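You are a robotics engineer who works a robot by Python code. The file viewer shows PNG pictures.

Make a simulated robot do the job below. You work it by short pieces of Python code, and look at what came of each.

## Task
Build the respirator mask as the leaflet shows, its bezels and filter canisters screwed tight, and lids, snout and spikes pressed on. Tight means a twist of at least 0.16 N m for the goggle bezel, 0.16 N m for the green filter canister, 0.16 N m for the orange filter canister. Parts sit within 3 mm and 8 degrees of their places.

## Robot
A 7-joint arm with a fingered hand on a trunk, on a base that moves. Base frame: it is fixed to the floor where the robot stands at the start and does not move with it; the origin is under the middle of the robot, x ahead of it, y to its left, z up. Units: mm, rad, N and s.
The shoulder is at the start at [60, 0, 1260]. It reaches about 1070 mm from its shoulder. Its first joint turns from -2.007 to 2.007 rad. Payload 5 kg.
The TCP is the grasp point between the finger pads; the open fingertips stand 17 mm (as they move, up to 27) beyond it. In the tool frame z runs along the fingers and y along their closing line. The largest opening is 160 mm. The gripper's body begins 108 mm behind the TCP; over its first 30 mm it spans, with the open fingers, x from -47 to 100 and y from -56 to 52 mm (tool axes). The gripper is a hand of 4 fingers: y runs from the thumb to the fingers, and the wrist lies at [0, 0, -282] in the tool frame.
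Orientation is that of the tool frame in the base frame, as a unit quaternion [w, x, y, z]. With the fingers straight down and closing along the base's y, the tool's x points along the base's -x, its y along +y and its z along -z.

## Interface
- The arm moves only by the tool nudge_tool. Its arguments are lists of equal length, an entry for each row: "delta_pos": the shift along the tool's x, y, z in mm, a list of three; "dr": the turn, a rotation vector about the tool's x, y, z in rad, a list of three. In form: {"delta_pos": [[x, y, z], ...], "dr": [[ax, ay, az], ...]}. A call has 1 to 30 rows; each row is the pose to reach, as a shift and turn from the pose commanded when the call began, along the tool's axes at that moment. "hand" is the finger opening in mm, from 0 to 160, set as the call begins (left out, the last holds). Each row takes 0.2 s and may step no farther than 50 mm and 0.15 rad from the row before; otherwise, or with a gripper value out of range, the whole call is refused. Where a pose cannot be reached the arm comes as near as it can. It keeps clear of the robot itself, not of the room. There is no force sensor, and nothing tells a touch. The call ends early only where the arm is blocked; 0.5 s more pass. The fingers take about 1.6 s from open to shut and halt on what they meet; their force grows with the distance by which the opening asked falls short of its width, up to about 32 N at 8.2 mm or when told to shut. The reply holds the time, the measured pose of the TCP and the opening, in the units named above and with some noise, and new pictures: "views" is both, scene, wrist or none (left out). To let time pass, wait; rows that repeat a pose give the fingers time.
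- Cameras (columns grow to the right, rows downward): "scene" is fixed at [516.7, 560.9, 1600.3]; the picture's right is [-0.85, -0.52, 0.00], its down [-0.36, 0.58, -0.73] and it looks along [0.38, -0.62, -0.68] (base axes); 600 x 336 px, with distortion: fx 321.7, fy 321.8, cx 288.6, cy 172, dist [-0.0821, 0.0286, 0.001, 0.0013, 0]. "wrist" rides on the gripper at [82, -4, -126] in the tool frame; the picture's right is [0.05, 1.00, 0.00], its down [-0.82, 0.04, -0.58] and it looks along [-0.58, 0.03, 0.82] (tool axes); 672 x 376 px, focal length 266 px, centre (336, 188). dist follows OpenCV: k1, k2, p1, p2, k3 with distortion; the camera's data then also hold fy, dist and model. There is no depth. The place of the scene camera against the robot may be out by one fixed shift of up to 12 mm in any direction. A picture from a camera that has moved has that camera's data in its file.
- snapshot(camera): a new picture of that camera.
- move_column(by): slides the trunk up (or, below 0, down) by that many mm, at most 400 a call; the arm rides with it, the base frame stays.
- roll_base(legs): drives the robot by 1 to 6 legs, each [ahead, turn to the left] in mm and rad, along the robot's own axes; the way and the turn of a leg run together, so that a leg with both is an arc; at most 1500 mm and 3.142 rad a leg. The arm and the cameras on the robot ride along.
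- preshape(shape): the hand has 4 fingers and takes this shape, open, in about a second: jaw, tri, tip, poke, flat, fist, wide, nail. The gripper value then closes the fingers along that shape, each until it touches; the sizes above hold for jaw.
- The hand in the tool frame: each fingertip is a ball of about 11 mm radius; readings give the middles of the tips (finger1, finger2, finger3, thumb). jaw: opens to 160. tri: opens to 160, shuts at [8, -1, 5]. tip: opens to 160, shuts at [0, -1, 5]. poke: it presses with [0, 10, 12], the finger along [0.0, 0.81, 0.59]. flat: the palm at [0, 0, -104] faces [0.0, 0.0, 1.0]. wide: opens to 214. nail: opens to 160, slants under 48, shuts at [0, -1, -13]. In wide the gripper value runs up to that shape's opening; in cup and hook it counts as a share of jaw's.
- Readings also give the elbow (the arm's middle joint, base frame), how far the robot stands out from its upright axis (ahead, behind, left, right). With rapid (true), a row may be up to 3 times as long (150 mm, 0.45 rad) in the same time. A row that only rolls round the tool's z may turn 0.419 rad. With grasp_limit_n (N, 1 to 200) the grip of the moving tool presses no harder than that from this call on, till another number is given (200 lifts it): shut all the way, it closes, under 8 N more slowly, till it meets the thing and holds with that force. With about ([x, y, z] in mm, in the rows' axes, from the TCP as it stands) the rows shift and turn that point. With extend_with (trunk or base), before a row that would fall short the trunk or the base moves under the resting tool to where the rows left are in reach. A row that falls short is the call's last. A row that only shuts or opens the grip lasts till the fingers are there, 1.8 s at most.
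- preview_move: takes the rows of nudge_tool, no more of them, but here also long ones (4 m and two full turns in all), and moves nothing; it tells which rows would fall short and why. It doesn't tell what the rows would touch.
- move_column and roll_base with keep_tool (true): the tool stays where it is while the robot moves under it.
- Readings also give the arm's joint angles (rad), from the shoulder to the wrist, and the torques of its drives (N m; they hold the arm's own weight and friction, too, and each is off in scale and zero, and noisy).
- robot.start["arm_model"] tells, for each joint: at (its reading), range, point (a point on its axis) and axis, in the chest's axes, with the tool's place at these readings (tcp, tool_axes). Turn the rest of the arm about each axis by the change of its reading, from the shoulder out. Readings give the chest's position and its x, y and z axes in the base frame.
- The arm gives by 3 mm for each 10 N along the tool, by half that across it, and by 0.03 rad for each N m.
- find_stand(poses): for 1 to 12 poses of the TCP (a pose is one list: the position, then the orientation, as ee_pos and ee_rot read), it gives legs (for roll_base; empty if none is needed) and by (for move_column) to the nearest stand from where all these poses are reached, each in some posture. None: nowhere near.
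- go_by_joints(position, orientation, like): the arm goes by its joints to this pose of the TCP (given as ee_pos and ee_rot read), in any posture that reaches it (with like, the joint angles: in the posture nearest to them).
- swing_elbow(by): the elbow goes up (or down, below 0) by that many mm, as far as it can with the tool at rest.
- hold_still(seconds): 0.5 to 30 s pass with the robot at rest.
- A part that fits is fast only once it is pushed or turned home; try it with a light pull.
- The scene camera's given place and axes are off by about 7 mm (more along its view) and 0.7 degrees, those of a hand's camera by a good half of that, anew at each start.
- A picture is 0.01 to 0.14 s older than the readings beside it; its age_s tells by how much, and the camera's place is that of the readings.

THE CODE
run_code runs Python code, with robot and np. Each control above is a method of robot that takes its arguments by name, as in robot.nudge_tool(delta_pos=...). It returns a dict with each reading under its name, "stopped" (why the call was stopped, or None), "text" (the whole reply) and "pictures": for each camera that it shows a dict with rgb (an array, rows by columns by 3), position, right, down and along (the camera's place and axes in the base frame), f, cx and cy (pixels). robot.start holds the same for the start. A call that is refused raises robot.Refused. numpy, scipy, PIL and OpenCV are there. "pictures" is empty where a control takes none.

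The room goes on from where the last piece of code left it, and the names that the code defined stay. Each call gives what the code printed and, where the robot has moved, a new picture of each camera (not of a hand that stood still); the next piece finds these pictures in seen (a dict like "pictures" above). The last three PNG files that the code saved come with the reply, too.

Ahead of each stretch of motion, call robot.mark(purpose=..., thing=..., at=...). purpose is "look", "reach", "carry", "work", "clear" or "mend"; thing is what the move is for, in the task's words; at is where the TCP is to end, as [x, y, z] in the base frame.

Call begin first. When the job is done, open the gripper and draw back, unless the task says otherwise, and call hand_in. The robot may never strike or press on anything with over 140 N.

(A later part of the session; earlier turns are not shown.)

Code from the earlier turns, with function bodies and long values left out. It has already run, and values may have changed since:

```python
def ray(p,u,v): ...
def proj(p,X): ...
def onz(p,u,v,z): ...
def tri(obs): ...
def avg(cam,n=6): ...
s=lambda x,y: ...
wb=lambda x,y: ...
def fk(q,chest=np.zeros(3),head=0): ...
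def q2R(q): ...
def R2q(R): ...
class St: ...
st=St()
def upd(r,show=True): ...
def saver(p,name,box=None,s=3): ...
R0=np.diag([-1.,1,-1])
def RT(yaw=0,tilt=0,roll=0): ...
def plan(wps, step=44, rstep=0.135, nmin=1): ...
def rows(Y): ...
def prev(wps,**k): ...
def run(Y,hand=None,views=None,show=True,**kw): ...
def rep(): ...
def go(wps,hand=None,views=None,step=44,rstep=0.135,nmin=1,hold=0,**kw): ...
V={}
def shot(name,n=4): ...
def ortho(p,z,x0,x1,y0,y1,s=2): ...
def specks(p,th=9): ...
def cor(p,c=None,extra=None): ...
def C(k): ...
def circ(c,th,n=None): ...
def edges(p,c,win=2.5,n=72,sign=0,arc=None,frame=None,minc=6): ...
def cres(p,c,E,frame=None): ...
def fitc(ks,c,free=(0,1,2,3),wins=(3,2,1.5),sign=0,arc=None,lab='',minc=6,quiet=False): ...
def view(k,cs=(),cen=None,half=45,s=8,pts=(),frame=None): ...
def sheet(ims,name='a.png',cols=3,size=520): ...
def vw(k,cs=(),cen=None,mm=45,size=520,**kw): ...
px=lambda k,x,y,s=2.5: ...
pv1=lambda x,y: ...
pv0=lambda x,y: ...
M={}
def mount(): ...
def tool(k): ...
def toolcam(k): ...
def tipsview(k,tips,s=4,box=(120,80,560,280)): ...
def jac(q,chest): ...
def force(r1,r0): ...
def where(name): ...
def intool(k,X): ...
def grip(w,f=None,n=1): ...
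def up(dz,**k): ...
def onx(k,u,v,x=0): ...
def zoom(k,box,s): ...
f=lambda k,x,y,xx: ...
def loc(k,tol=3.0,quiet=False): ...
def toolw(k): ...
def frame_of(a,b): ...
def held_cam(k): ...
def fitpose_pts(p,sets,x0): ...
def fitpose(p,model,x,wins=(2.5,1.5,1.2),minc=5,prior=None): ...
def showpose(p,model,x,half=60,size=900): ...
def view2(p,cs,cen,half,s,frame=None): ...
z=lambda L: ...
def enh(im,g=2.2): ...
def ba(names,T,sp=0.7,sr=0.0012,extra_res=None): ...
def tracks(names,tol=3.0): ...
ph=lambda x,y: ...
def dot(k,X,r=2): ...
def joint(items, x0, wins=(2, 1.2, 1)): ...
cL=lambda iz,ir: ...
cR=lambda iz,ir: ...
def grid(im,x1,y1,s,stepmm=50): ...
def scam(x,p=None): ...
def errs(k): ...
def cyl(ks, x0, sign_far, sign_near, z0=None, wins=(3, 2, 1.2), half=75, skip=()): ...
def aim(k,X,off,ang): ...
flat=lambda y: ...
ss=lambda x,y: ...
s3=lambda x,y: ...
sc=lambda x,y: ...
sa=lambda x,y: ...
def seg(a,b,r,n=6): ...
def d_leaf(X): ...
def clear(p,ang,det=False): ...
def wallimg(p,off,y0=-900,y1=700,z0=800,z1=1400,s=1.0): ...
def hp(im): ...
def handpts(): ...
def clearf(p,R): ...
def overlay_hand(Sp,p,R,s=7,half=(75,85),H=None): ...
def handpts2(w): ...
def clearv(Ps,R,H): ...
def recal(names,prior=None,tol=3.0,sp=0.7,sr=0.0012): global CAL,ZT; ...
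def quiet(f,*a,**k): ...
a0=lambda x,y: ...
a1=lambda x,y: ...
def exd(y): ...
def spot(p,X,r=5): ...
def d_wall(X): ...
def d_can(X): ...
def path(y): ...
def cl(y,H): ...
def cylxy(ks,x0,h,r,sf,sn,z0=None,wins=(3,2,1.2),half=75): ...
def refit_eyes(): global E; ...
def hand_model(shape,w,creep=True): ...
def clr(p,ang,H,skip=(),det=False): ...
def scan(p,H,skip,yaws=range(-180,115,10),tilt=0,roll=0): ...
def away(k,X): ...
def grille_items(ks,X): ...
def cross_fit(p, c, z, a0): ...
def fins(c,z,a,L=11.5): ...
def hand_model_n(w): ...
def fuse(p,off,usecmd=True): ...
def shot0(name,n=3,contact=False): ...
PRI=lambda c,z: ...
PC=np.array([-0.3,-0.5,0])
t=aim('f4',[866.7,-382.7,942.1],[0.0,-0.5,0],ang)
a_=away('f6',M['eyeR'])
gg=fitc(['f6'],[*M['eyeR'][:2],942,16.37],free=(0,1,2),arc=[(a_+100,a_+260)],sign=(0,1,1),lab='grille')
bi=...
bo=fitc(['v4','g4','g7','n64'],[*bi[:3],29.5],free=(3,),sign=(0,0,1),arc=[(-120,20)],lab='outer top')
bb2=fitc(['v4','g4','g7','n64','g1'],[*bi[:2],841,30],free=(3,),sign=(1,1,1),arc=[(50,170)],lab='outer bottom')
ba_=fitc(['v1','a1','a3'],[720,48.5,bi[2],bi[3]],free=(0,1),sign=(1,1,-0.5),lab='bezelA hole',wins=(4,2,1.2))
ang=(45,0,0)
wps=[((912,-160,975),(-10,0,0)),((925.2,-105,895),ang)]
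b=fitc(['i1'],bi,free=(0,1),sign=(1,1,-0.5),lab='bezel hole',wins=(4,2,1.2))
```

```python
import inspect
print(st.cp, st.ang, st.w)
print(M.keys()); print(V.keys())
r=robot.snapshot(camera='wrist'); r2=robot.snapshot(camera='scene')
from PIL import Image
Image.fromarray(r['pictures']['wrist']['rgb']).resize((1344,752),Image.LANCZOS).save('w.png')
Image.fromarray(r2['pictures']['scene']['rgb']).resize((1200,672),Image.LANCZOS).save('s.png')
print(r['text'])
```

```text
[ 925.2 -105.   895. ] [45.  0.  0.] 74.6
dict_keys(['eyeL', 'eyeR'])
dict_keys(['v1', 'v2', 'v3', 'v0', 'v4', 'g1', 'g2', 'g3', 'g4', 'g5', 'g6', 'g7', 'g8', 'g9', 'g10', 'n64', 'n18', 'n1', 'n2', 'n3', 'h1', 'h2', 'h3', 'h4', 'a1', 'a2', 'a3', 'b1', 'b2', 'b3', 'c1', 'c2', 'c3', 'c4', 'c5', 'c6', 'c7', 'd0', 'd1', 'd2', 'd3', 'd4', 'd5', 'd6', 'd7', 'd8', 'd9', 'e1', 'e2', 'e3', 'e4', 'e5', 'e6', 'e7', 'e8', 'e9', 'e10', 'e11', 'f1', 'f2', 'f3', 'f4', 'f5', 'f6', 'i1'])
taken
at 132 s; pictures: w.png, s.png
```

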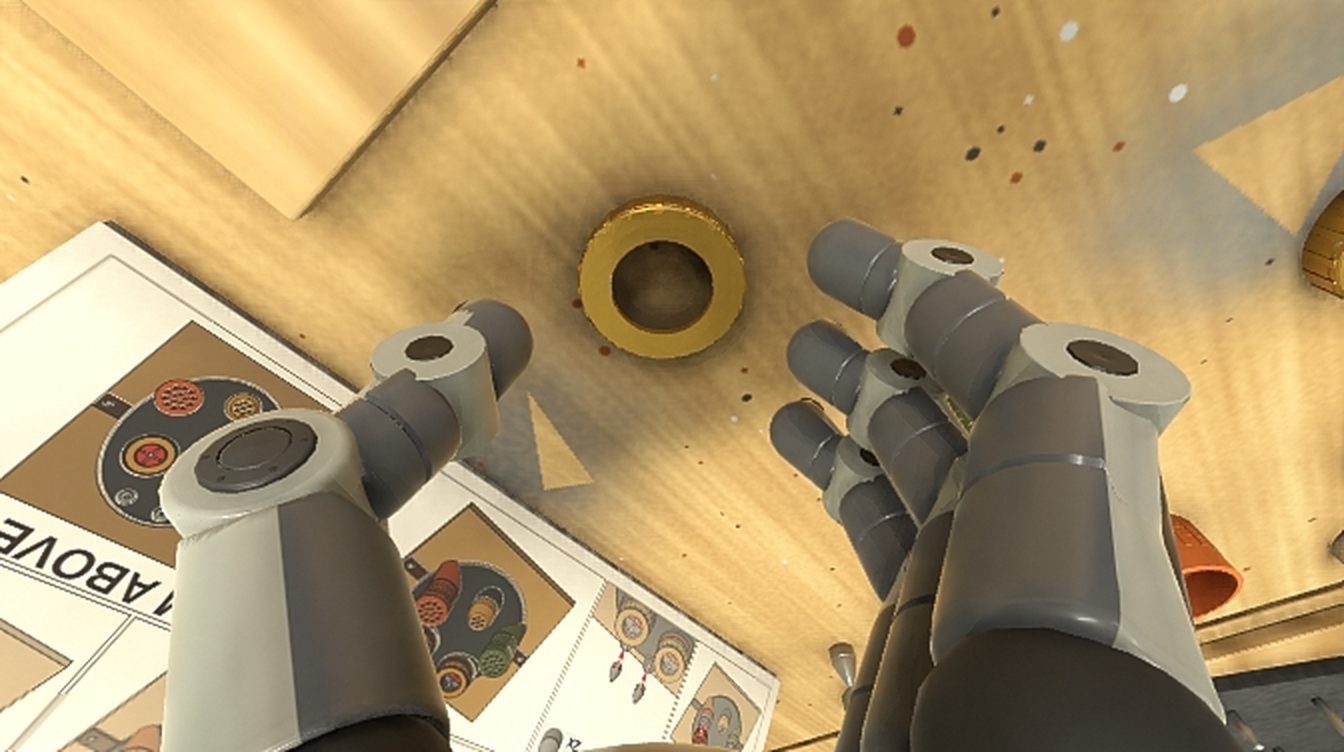

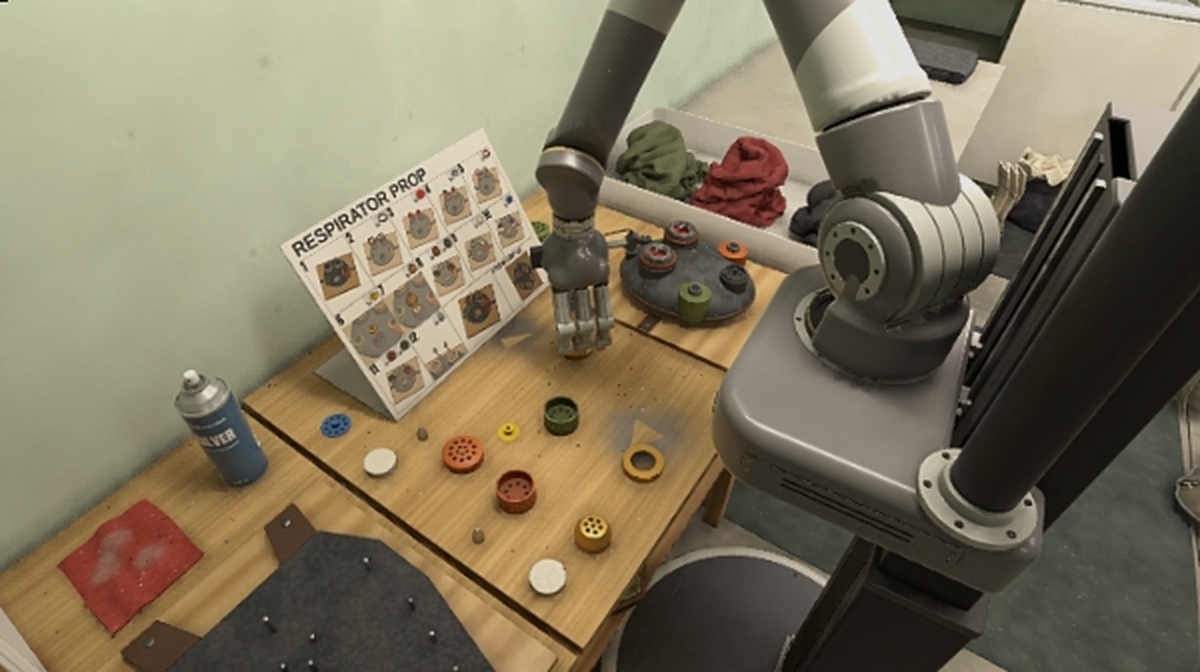

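```python
print(PC, b, M)
print(aim('i1', np.array([b[0],b[1],858.]), PC, (45,0,0)))
```

```text
[-0.3 -0.5  0. ] [ 924.25 -106.33  854.14   17.86] {'eyeL': array([ 872.44, -297.6 ,  943.3 ,   22.65]), 'eyeR': array([ 866.35, -383.07,  943.3 ,   22.65])}
[ 924.38 -104.87  857.49]
at 132 s; pictures: none, as the robot has not moved
```

```python
print(st.r['fingertips'])
robot.mark(purpose='reach',thing='goggle bezel',at=[924.4,-104.9,857.6])
r0_=st.r
go([((924.4,-104.9,857.6),(45,0,0))],step=16)
print(force(st.r,r0_)[0]); where('i2'); loc('i2'); print(toolw('i2')[0])
bb=fitc(['i2'],b,free=(0,1))
print(st.r['fingertips'])
Image.fromarray(zoom('i2',(186,60,486,300),4)).save('a.png')
```

```text
[[30.3, 46.9, 5.7], [0.3, 46.2, 5.9], [-29.4, 47.0, 5.9], [-0.6, -50.4, 3.9]]
t 133.4 cmd [ 924.4 -104.9  857.6] [45.  0.  0.] err [-0.2 -1.6  0.9] rerr [ 0.08  0.41 -0.08] w 74.6 q [ 0.52  0.79  0.29  2.15 -0.83  0.36 -2.05]
[-0.18 -0.07  1.55]
i2 tool [ 923.88 -106.45  858.02] err [-0.52 -1.55  0.42] rerr [ 0.17  0.38 -0.21] w 74.6 tips [[-0.2, 47.7, 6.9], [-0.6, -50.4, 3.9]] tau [-1.2, -22.41, 1.76, -4.51, -0.05, 0.02, 0.04]
loc i2 21 [-0.01 -0.02  0.09] [-0.39  0.15  0.26] med 0.25
[ 923.43 -106.24  858.28]
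 [ 924.32 -106.37  854.14   17.86] n [72] inl 0.97 med 0.07
[[30.3, 46.9, 5.7], [-0.2, 47.7, 6.9], [-29.4, 47.0, 5.9], [-0.6, -50.4, 3.9]]
at 133 s; pictures: scene, wrist, a.png
```

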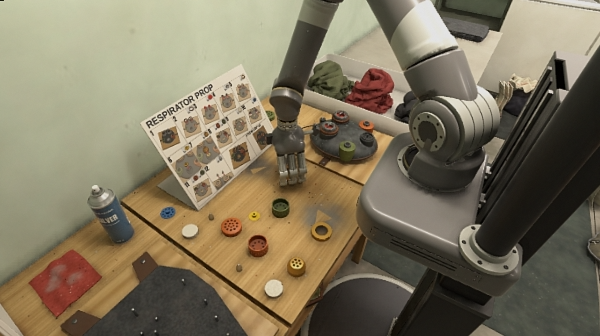

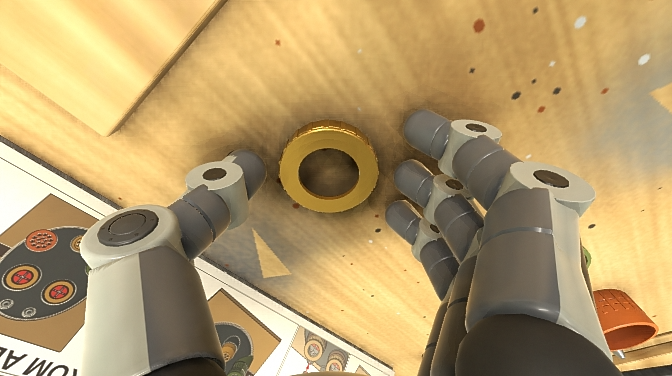

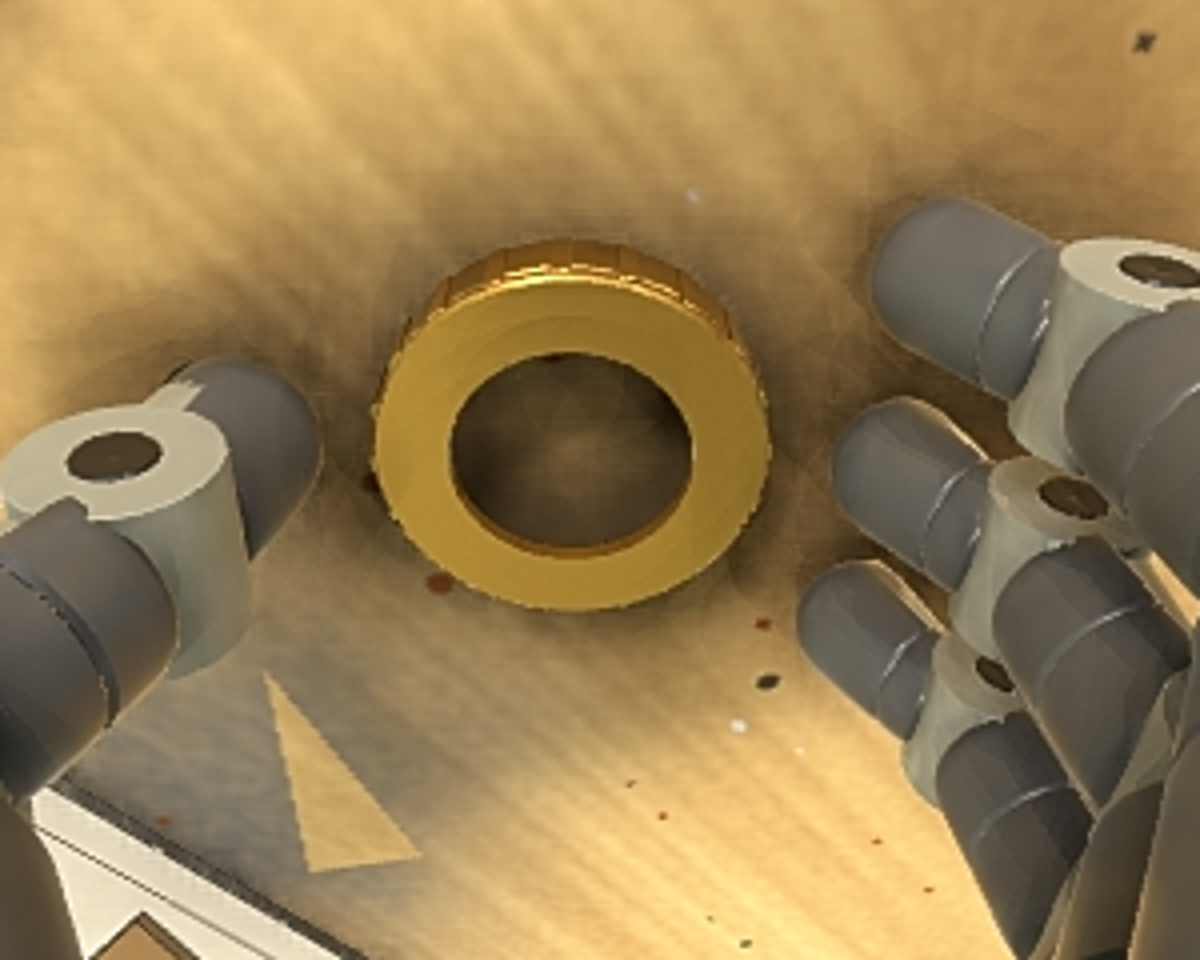

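```python
r0_=st.r
r=run([np.r_[925.0,-104.6,856.7,45,0,0]]*4,hand=0,grasp_limit_n=10)
print(st.r['fingertips'], force(st.r,r0_)[0]); where('i3'); loc('i3'); print(toolw('i3')[0])
bb=fitc(['i3'],b,free=(0,1))
Image.fromarray(zoom('i3',(186,60,486,300),4)).save('a.png')
```

```text
t 134.7 cmd [ 925.  -104.6  856.7] [45.  0.  0.] err [-0.8 -2.4  1.2] rerr [ 0.02  0.26 -0.18] w 50.7 q [ 0.52  0.79  0.29  2.15 -0.83  0.35 -2.04]
[[29.8, 33.7, 6.7], [-0.1, 36.5, 6.3], [-29.7, 33.8, 5.9], [-0.1, -39.4, 5.4]] [-0.8   0.19 -1.07]
i3 tool [ 924.27 -106.63  857.92] err [-0.73 -2.03  1.22] rerr [ 0.01  0.17 -0.09] w 50.7 tips [[-0.1, 36.5, 6.3], [-0.1, -39.4, 5.4]] tau [-0.32, -21.79, 1.77, -3.46, -0.01, 0.13, -0.07]
loc i3 16 [-0.04 -0.05 -0.08] [-0.16  0.16  0.75] med 0.25
[ 924.31 -106.63  858.68]
 [ 924.76 -106.73  854.14   17.86] n [72] inl 0.96 med 0.06
at 135 s; pictures: scene, wrist, a.png
```

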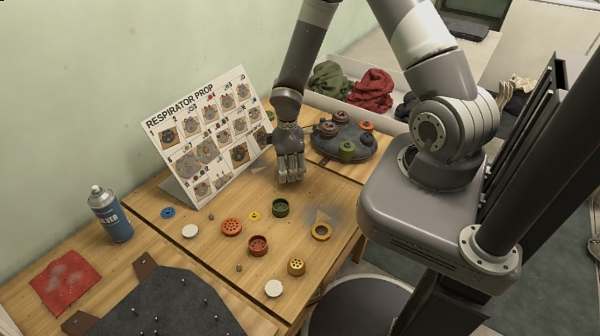

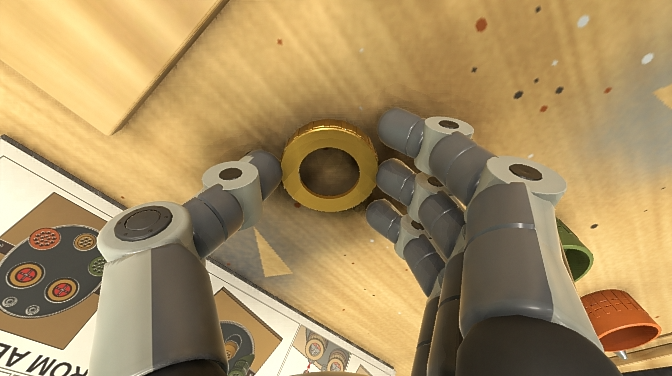

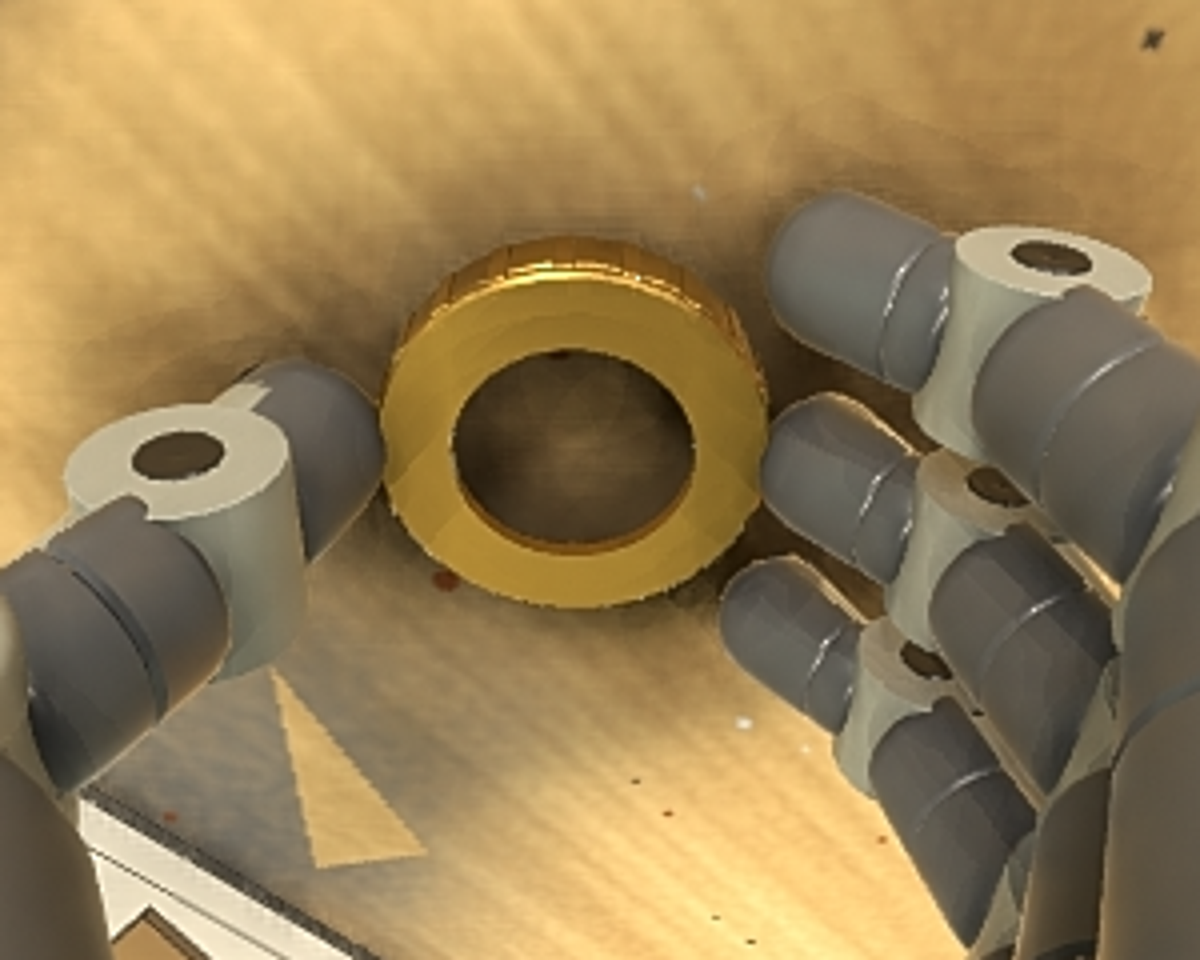

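```python
robot.mark(purpose='carry',thing='goggle bezel',at=[867,-382,985])
p0=st.cp.copy()
Y1=np.array([np.r_[p0+[0,0,d],45,0,0] for d in (4,12,24)])
r=run(Y1)
print(st.r['fingertips']); where('i4')
pc=held_cam('i4')
bm=[(0,17.86,None,0)]
xb=fitpose(pc,bm,[0.3,-0.4,-4,0,0],prior=lambda y:y[3:]/0.05)
Image.fromarray(zoom('i4',(186,60,486,300),4)).save('a.png')
```

```text
t 135.8 cmd [ 925.  -104.6  880.7] [45.  0.  0.] err [-1.9 -1.6  1.5] rerr [-0.04  0.11  0.03] w 41.5 q [ 0.56  0.73  0.34  2.17 -0.81  0.41 -2.08]
[[30.4, 18.7, 7.4], [-0.3, 36.2, 6.7], [-29.6, 20.7, 7.2], [0.5, -40.7, 4.2]]
i4 tool [ 923.73 -105.86  881.57] err [-1.27 -1.26  0.87] rerr [-0.08  0.16 -0.15] w 41.5 tips [[-0.3, 36.2, 6.7], [0.5, -40.7, 4.2]] tau [-0.08, -22.2, 2.2, -4.97, 0.02, 0.14, -0.04]
pose [ 0.5  -1.52 -5.21] [-0.35 -0.86] n [85] inl 0.92 sd [0.19 0.03 0.32 0.3  0.4 ]
at 136 s; pictures: scene, wrist, a.png
```

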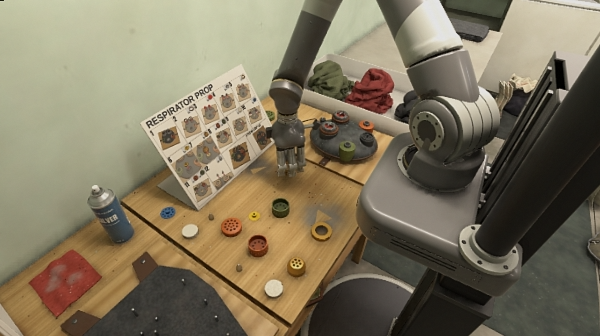

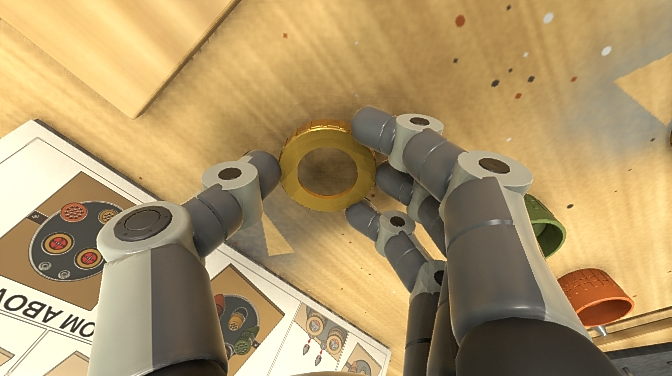

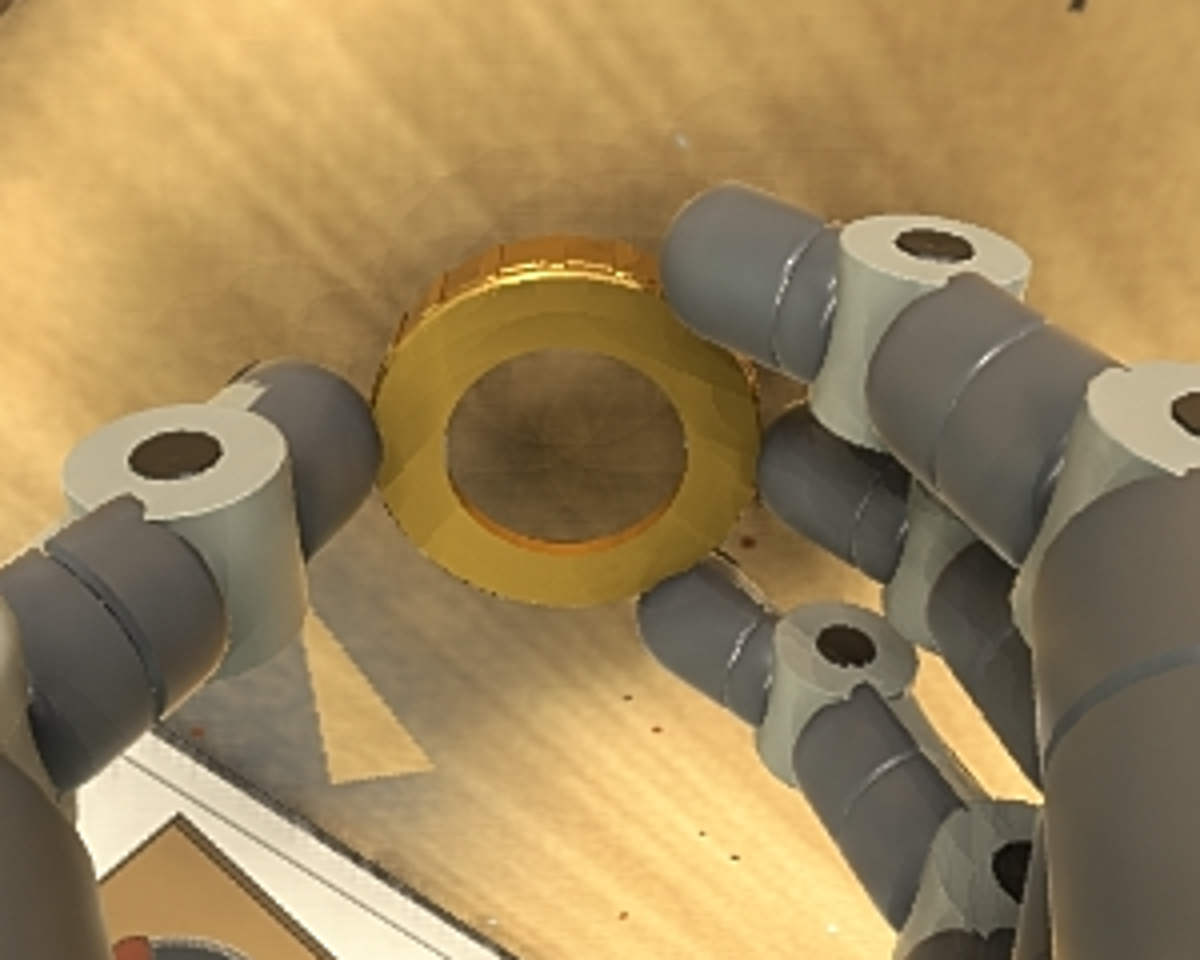

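```python
go([((912,-165,960),(48,0,0)),((885,-290,1000),(53,0,0)),((867,-381,985),(56,0,0))],step=40)
print(st.r['fingertips']); where('i5'); loc('i5'); print(toolw('i5')[0])
pc=held_cam('i5')
xb=fitpose(pc,bm,xb,prior=lambda y:y[3:]/0.05)
sheet([vw('i5',[M['eyeR']],mm=55),vw('i5',[M['eyeL']],mm=55)],'a.png',2,600)
```

```text
t 138.3 cmd [ 867. -381.  985.] [56.  0.  0.] err [-2.5 -2.7  0.7] rerr [ 0.1   0.05 -0.31] w 39.1 q [ 1.48  0.79  0.83  1.89 -1.05  0.97 -3.02]
[[29.8, 12.1, 7.0], [-0.5, 34.7, 6.0], [-30.2, 20.7, 6.3], [0.3, -39.6, 3.7]]
i5 tool [ 865.5  -383.57  985.58] err [-1.5  -2.57  0.58] rerr [ 0.13  0.   -0.42] w 39.1 tips [[-0.5, 34.7, 6.0], [0.3, -39.6, 3.7]] tau [-0.51, -22.73, 6.0, -7.68, -0.17, -0.01, 0.0]
loc i5 17 [ 0.06 -0.02  0.06] [-0.05  0.11  0.65] med 0.3
[ 865.43 -383.27  986.33]
pose [ 1.84 -1.63 -5.69] [-0.88 -1.01] n [87] inl 0.93 sd [0.25 0.04 0.4  0.35 0.41]
at 138 s; pictures: scene, wrist, a.png
```

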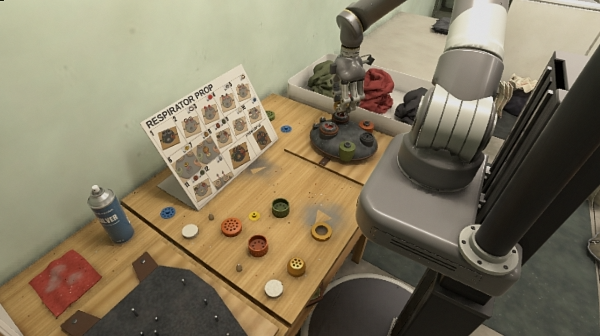

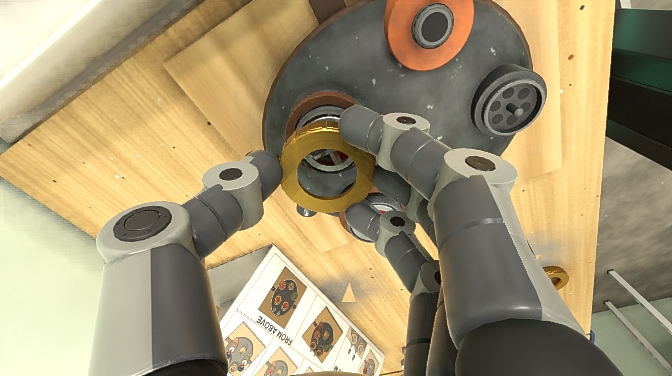

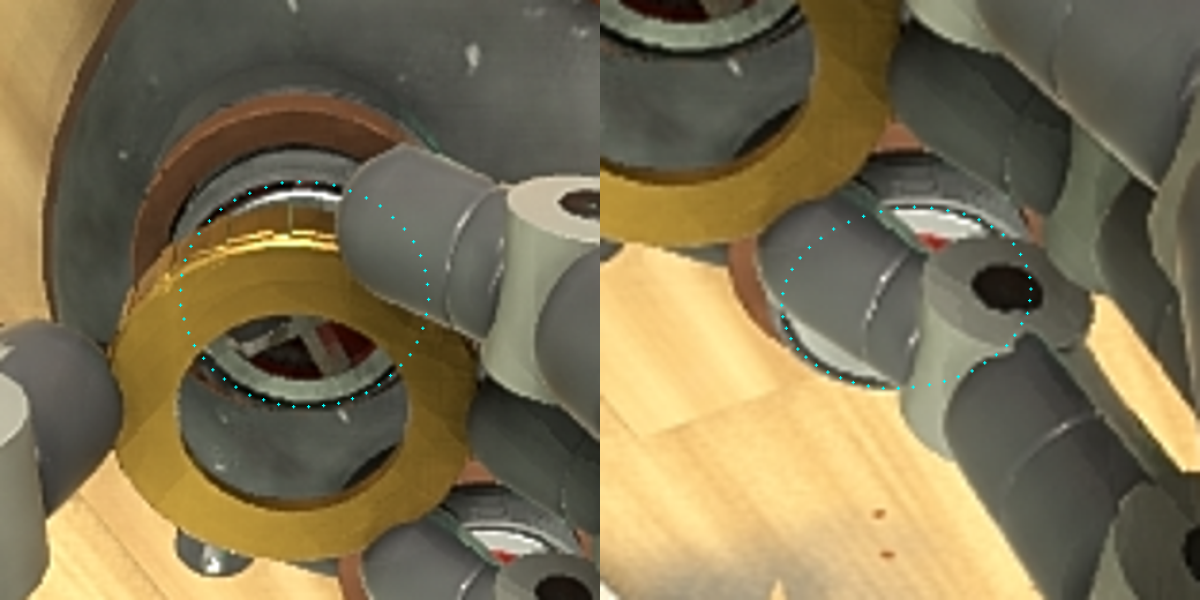

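```python
eR=fitc(['i5'],M['eyeR'],free=(0,1),wins=(1.5,1.2),lab='eyeR')
tg=aim('i5',[M['eyeR'][0],M['eyeR'][1],951.5+13.4],xb[:3],(56,0,0)); print(tg)
robot.mark(purpose='carry',thing='goggle bezel',at=tg.tolist())
go([(tg,(56,0,0))],step=8,hand=20,grasp_limit_n=10)
print(st.r['fingertips']); where('i6'); loc('i6'); print(toolw('i6')[0])
pc=held_cam('i6')
xb=fitpose(pc,bm,xb,prior=lambda y:y[3:]/0.05)
tp,tR=toolw('i6');Xb=tp+tR@R0@xb[:3];print('bezel top centre',Xb)
sheet([vw('i6',[M['eyeR']],mm=55),vw('i6',[],cen=M['eyeR'][:3],mm=55)],'a.png',2,600)
```

```text
eyeR [ 865.22 -384.    943.3    22.65] n [35] inl 0.66 med 0.23
[ 865.54 -381.41  969.26]
t 139.3 cmd [ 865.54 -381.41  969.26] [56.  0.  0.] err [-2.44 -1.79  0.84] rerr [ 0.    0.   -0.31] w 39.3 q [ 1.46  0.81  0.81  1.9  -1.06  0.93 -2.99]
[[29.8, 12.1, 7.0], [-0.5, 34.7, 6.0], [-30.2, 20.7, 6.3], [0.3, -39.6, 3.7]]
i6 tool [ 864.16 -382.98  969.73] err [-1.37 -1.57  0.47] rerr [ 0.11 -0.04 -0.38] w 39.3 tips [[-0.5, 34.7, 6.0], [0.3, -39.6, 3.7]] tau [-0.37, -23.95, 6.52, -7.02, -0.02, 0.01, 0.01]
loc i6 17 [ 0.    0.02 -0.  ] [ 0.04  0.19 -0.71] med 0.35
[ 864.16 -382.78  969.01]
pose [ 1.73 -1.6  -5.63] [-1.03 -1.04] n [89] inl 0.97 sd [0.21 0.04 0.34 0.33 0.38]
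bezel top centre [ 866.46 -382.24  963.38]
at 139 s; pictures: scene, wrist, a.png
```

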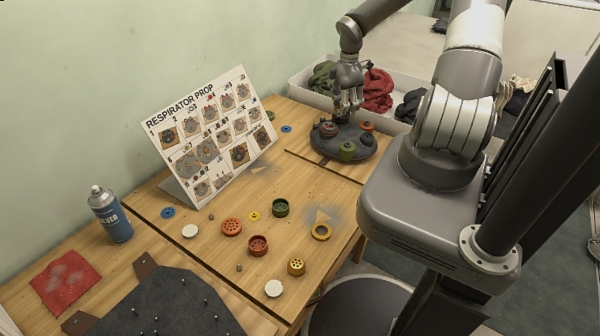

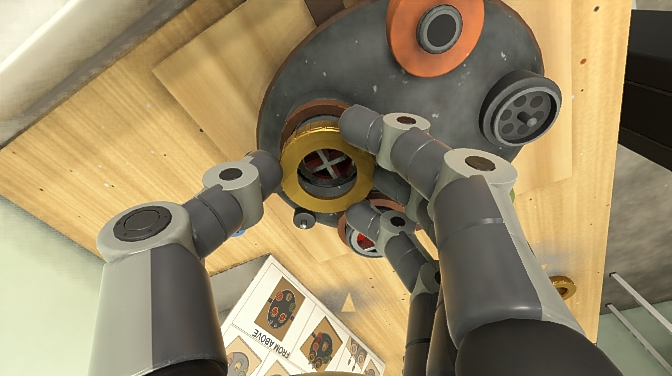

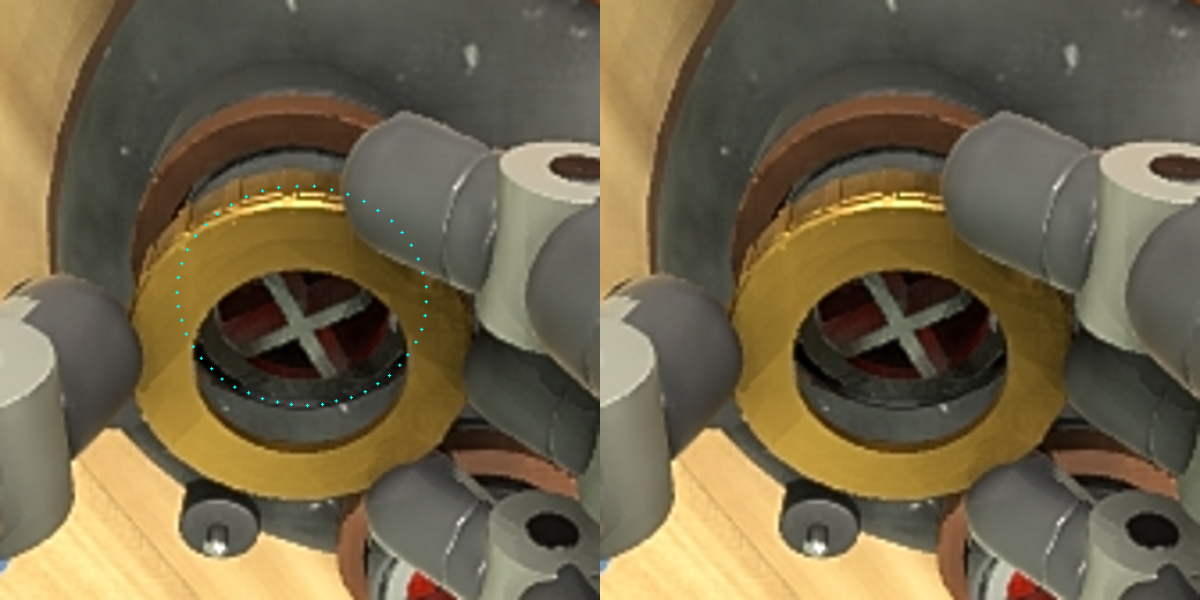

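```python
for k in ['i5','i6']:
    c=fitc([k],[866.35,-383.07,932,28.5],free=(0,1,3),wins=(2.5,1.5,1.2),arc=[(170,280)],lab='ring top outer')
Image.fromarray(zoom('i6',(270,90,390,220),8)).save('a.png')
sheet([vw('i6',[[866.35,-383.07,932,28.5],[866.35,-383.07,932,25],[866.35,-383.07,943.3,24.25],[866.35,-383.07,950,1]],mm=45,size=900)],'b.png',1,900)
```

```text
ring top outer [ 867.6  -383.7   932.     31.16] n [15] inl 1.0 med 0.06
ring top outer [ 867.61 -383.71  932.     31.24] n [13] inl 1.0 med 0.07
at 139 s; pictures: a.png, b.png
```

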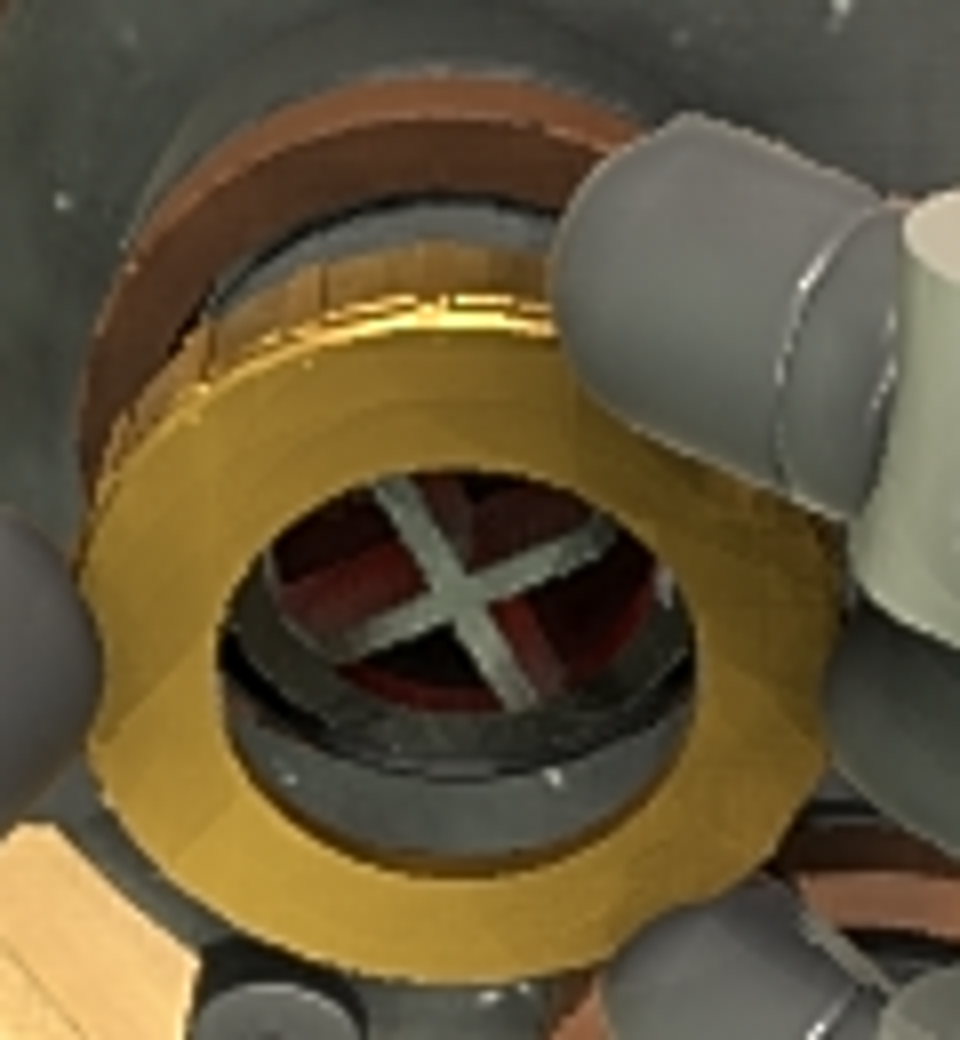

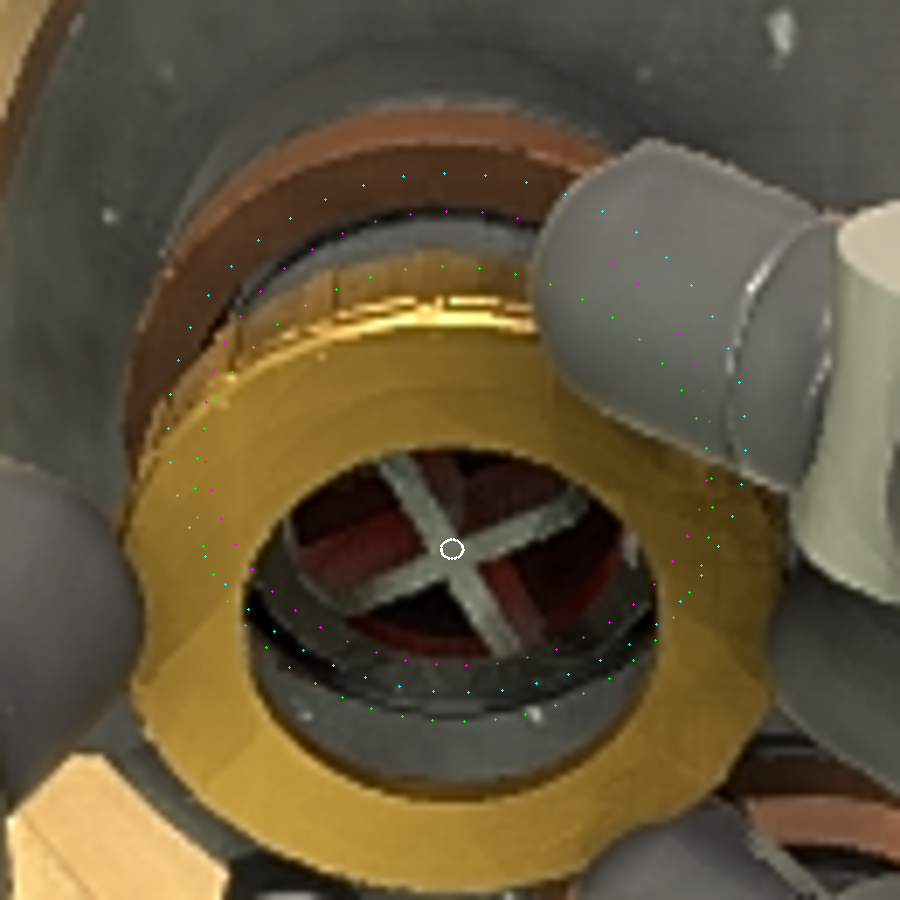

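```python
def held(name,model,x0,prior=None):
    where(name);loc(name,quiet=True);pc=held_cam(name)
    x=fitpose(pc,model,x0,prior=prior or (lambda y:y[3:]/0.05))
    tp,tR=toolw(name);X=tp+tR@R0@x[:3];print('tool',tp,'part at',X);return x,X
r0_=st.r
robot.mark(purpose='carry',thing='goggle bezel',at=[865.3,-382.3,959.5])
go([((865.3,-382.3,965),(56,0,0)),((865.3,-382.3,959.5),(56,0,0))],step=4)
print(force(st.r,r0_));xb,Xb=held('i7',bm,xb);print(st.r['fingertips'])
Image.fromarray(zoom('i7',(270,90,390,220),8)).save('a.png')
```

```text
t 140.2 cmd [ 865.3 -382.3  959.5] [56.  0.  0.] err [-1.1 -2.1  2.1] rerr [ 0.    0.   -0.31] w 39.3 q [ 1.45  0.83  0.79  1.9  -1.07  0.92 -2.97]
(array([-0.19, -0.36, -1.99]), array([-0.2 ,  0.76, -0.49,  0.41, -0.15,  0.03,  0.03]))
i7 tool [ 863.95 -384.48  960.41] err [-1.35 -2.18  0.91] rerr [ 0.06  0.   -0.38] w 39.3 tips [[-0.5, 34.7, 6.0], [0.3, -39.6, 3.7]] tau [-0.57, -23.19, 6.03, -6.61, -0.17, 0.04, 0.04]
pose [ 1.72 -1.5  -5.47] [-1.58 -1.38] n [90] inl 0.98 sd [0.18 0.03 0.28 0.33 0.34]
tool [ 864.14 -383.9   960.08] part at [ 866.36 -383.33  954.61]
[[29.8, 12.1, 7.0], [-0.5, 34.7, 6.0], [-30.2, 20.7, 6.3], [0.3, -39.6, 3.7]]
at 140 s; pictures: scene, wrist, a.png
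```

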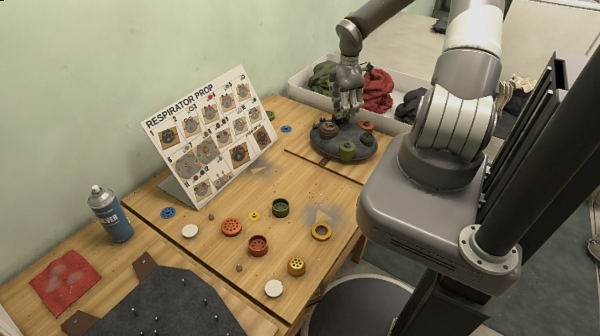

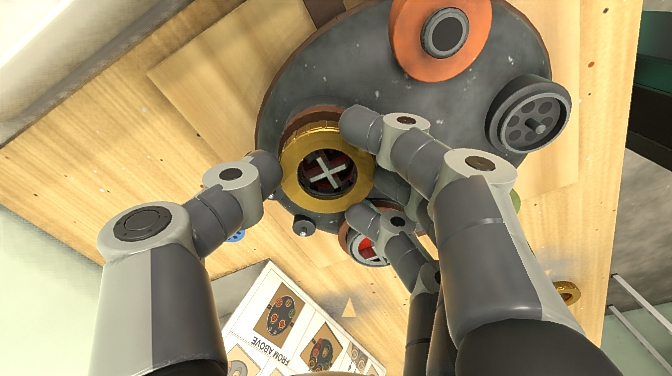

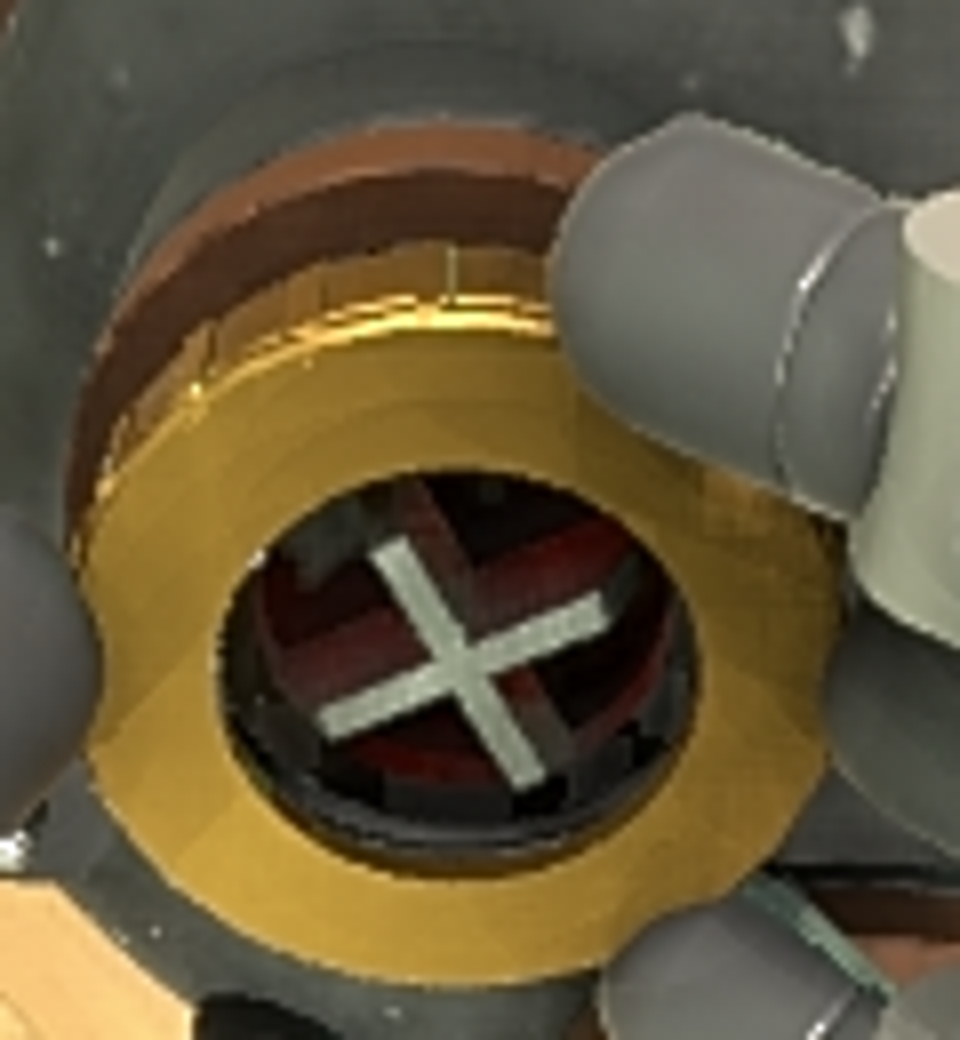

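```python
r1_=st.r
go([((865.3,-382.3,955.5),(56,0,0))],step=3)
print(force(st.r,r0_));xb,Xb=held('i8',bm,xb);print(st.r['fingertips'])
Image.fromarray(zoom('i8',(270,90,390,220),8)).save('a.png')
```

```text
t 141.1 cmd [ 865.3 -382.3  955.5] [56.  0.  0.] err [-1.6 -1.4  1.4] rerr [-0.05  0.1  -0.31] w 39.5 q [ 1.45  0.83  0.79  1.9  -1.08  0.91 -2.97]
(array([-0.72,  0.53, -3.35]), array([-0.28,  1.28, -1.06,  1.47,  0.04,  0.2 ,  0.03]))
i8 tool [ 864.42 -384.3   957.06] err [-0.88 -2.    1.56] rerr [ 0.06 -0.   -0.35] w 39.5 tips [[0.7, 34.2, 6.0], [-0.2, -41.0, 3.9]] tau [-0.65, -22.67, 5.46, -5.55, 0.02, 0.21, 0.04]
pose [ 1.84 -2.04 -5.19] [ 0.22 -0.18] n [90] inl 0.96 sd [0.18 0.03 0.29 0.29 0.32]
tool [ 864.57 -383.55  957.01] part at [ 867.3  -383.18  951.82]
[[29.8, 12.1, 7.0], [0.7, 34.2, 6.0], [-30.4, 20.0, 5.3], [-0.2, -41.0, 3.9]]
at 141 s; pictures: scene, wrist, a.png
```

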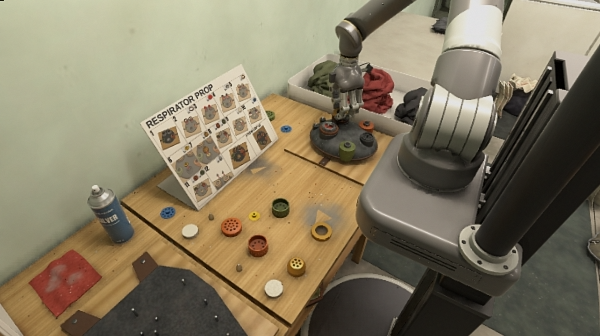

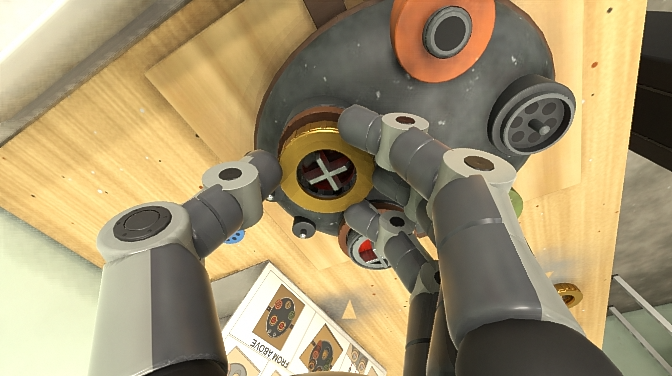

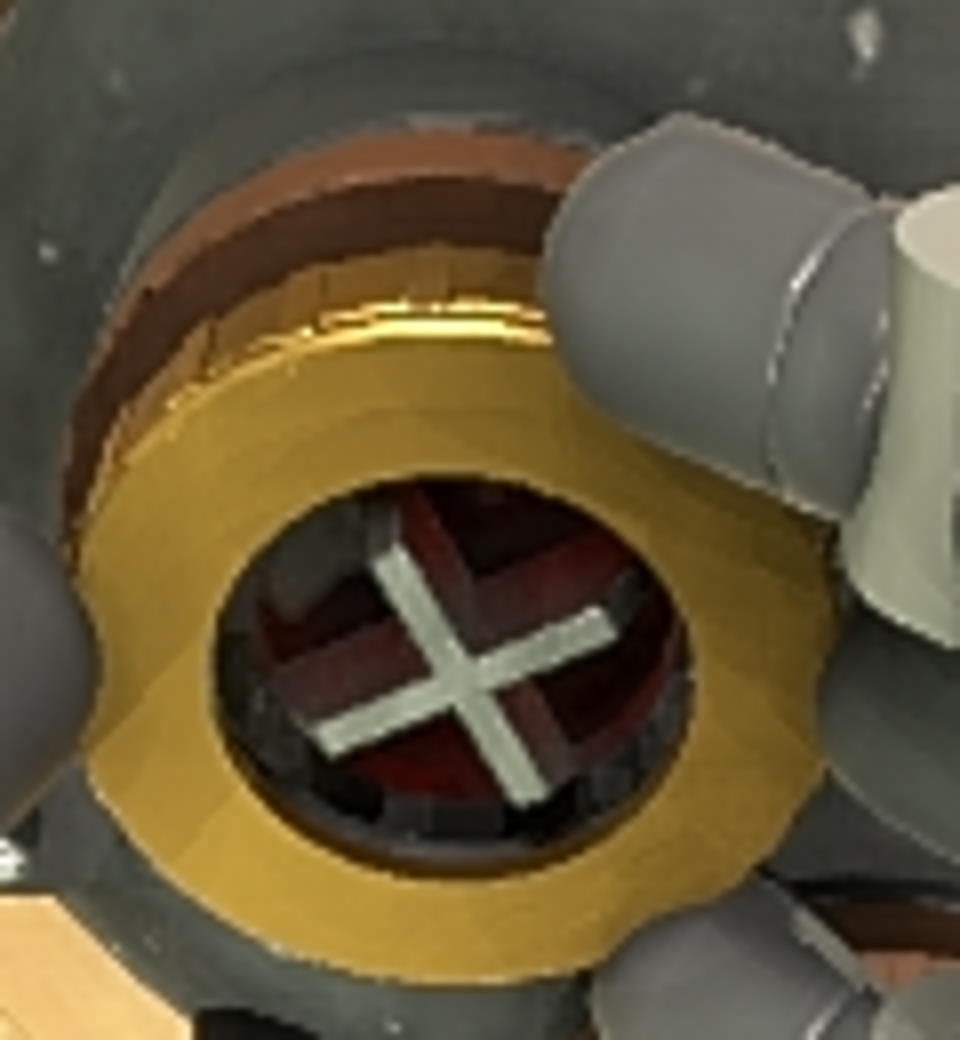

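```python
def Rz2(a):
    a=np.radians(a);return np.array([[np.cos(a),-np.sin(a)],[np.sin(a),np.cos(a)]])
def screw(dyaw,off,dz=0,rs=0.27,**kw):
    # turn clockwise by dyaw degrees about the point off (held frame), sinking by dz
    y0=st.ang[0];ax=st.cp[:2]+Rz2(y0)@np.array(off[:2])
    n=max(1,int(np.ceil(np.radians(abs(dyaw))/rs)))
    if n>=3:
        n+=1;wg=np.ones(n);wg[0]=wg[-1]=0.5;u=np.cumsum(wg)/wg.sum()
    else: u=np.arange(1,n+1)/n
    Y=np.array([np.r_[ax-Rz2(y0-dyaw*t)@np.array(off[:2]),st.cp[2]-dz*t,y0-dyaw*t,st.ang[1],st.ang[2]] for t in u])
    return run(Y,**kw)
robot.mark(purpose='work',thing='goggle bezel',at=[867,-383,952])
try: screw(130,xb,1.5)
except robot.Refused as e:
    print('refused',e); screw(130,xb,1.5,rs=0.14)
print(force(st.r,r0_));xb,Xb=held('i9',bm,xb);print(st.r['fingertips'])
Image.fromarray(zoom('i9',(270,90,390,220),8)).save('a.png')
```

```text
t 143.5 cmd [ 869.48 -379.58  954.  ] [-74.   0.   0.] err [-1.28 -1.12  2.5 ] rerr [-0.16 -0.02 -0.06] w 39.5 q [ 1.16  0.7   0.42  1.89 -0.65  0.74 -0.93]
(array([-2.14, -0.31, -4.85]), array([-0.5 ,  1.72, -4.38,  1.6 ,  0.24,  0.28,  0.05]))
i9 tool [ 868.06 -381.07  955.66] err [-1.42 -1.49  1.66] rerr [-0.11 -0.04 -0.07] w 39.5 tips [[0.7, 34.2, 6.0], [0.5, -40.3, 4.0]] tau [-0.87, -22.23, 2.14, -5.42, 0.22, 0.29, 0.06]
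pose [ 2.   -1.71 -4.33] [-0.    0.03] n [90] inl 1.0 sd [0.17 0.03 0.26 0.28 0.3 ]
tool [ 868.26 -381.08  955.26] part at [ 867.17 -383.48  950.94]
[[29.5, 11.9, 6.8], [0.7, 34.2, 6.0], [-30.4, 20.0, 5.3], [0.5, -40.3, 4.0]]
at 143 s; pictures: scene, wrist, a.png
```

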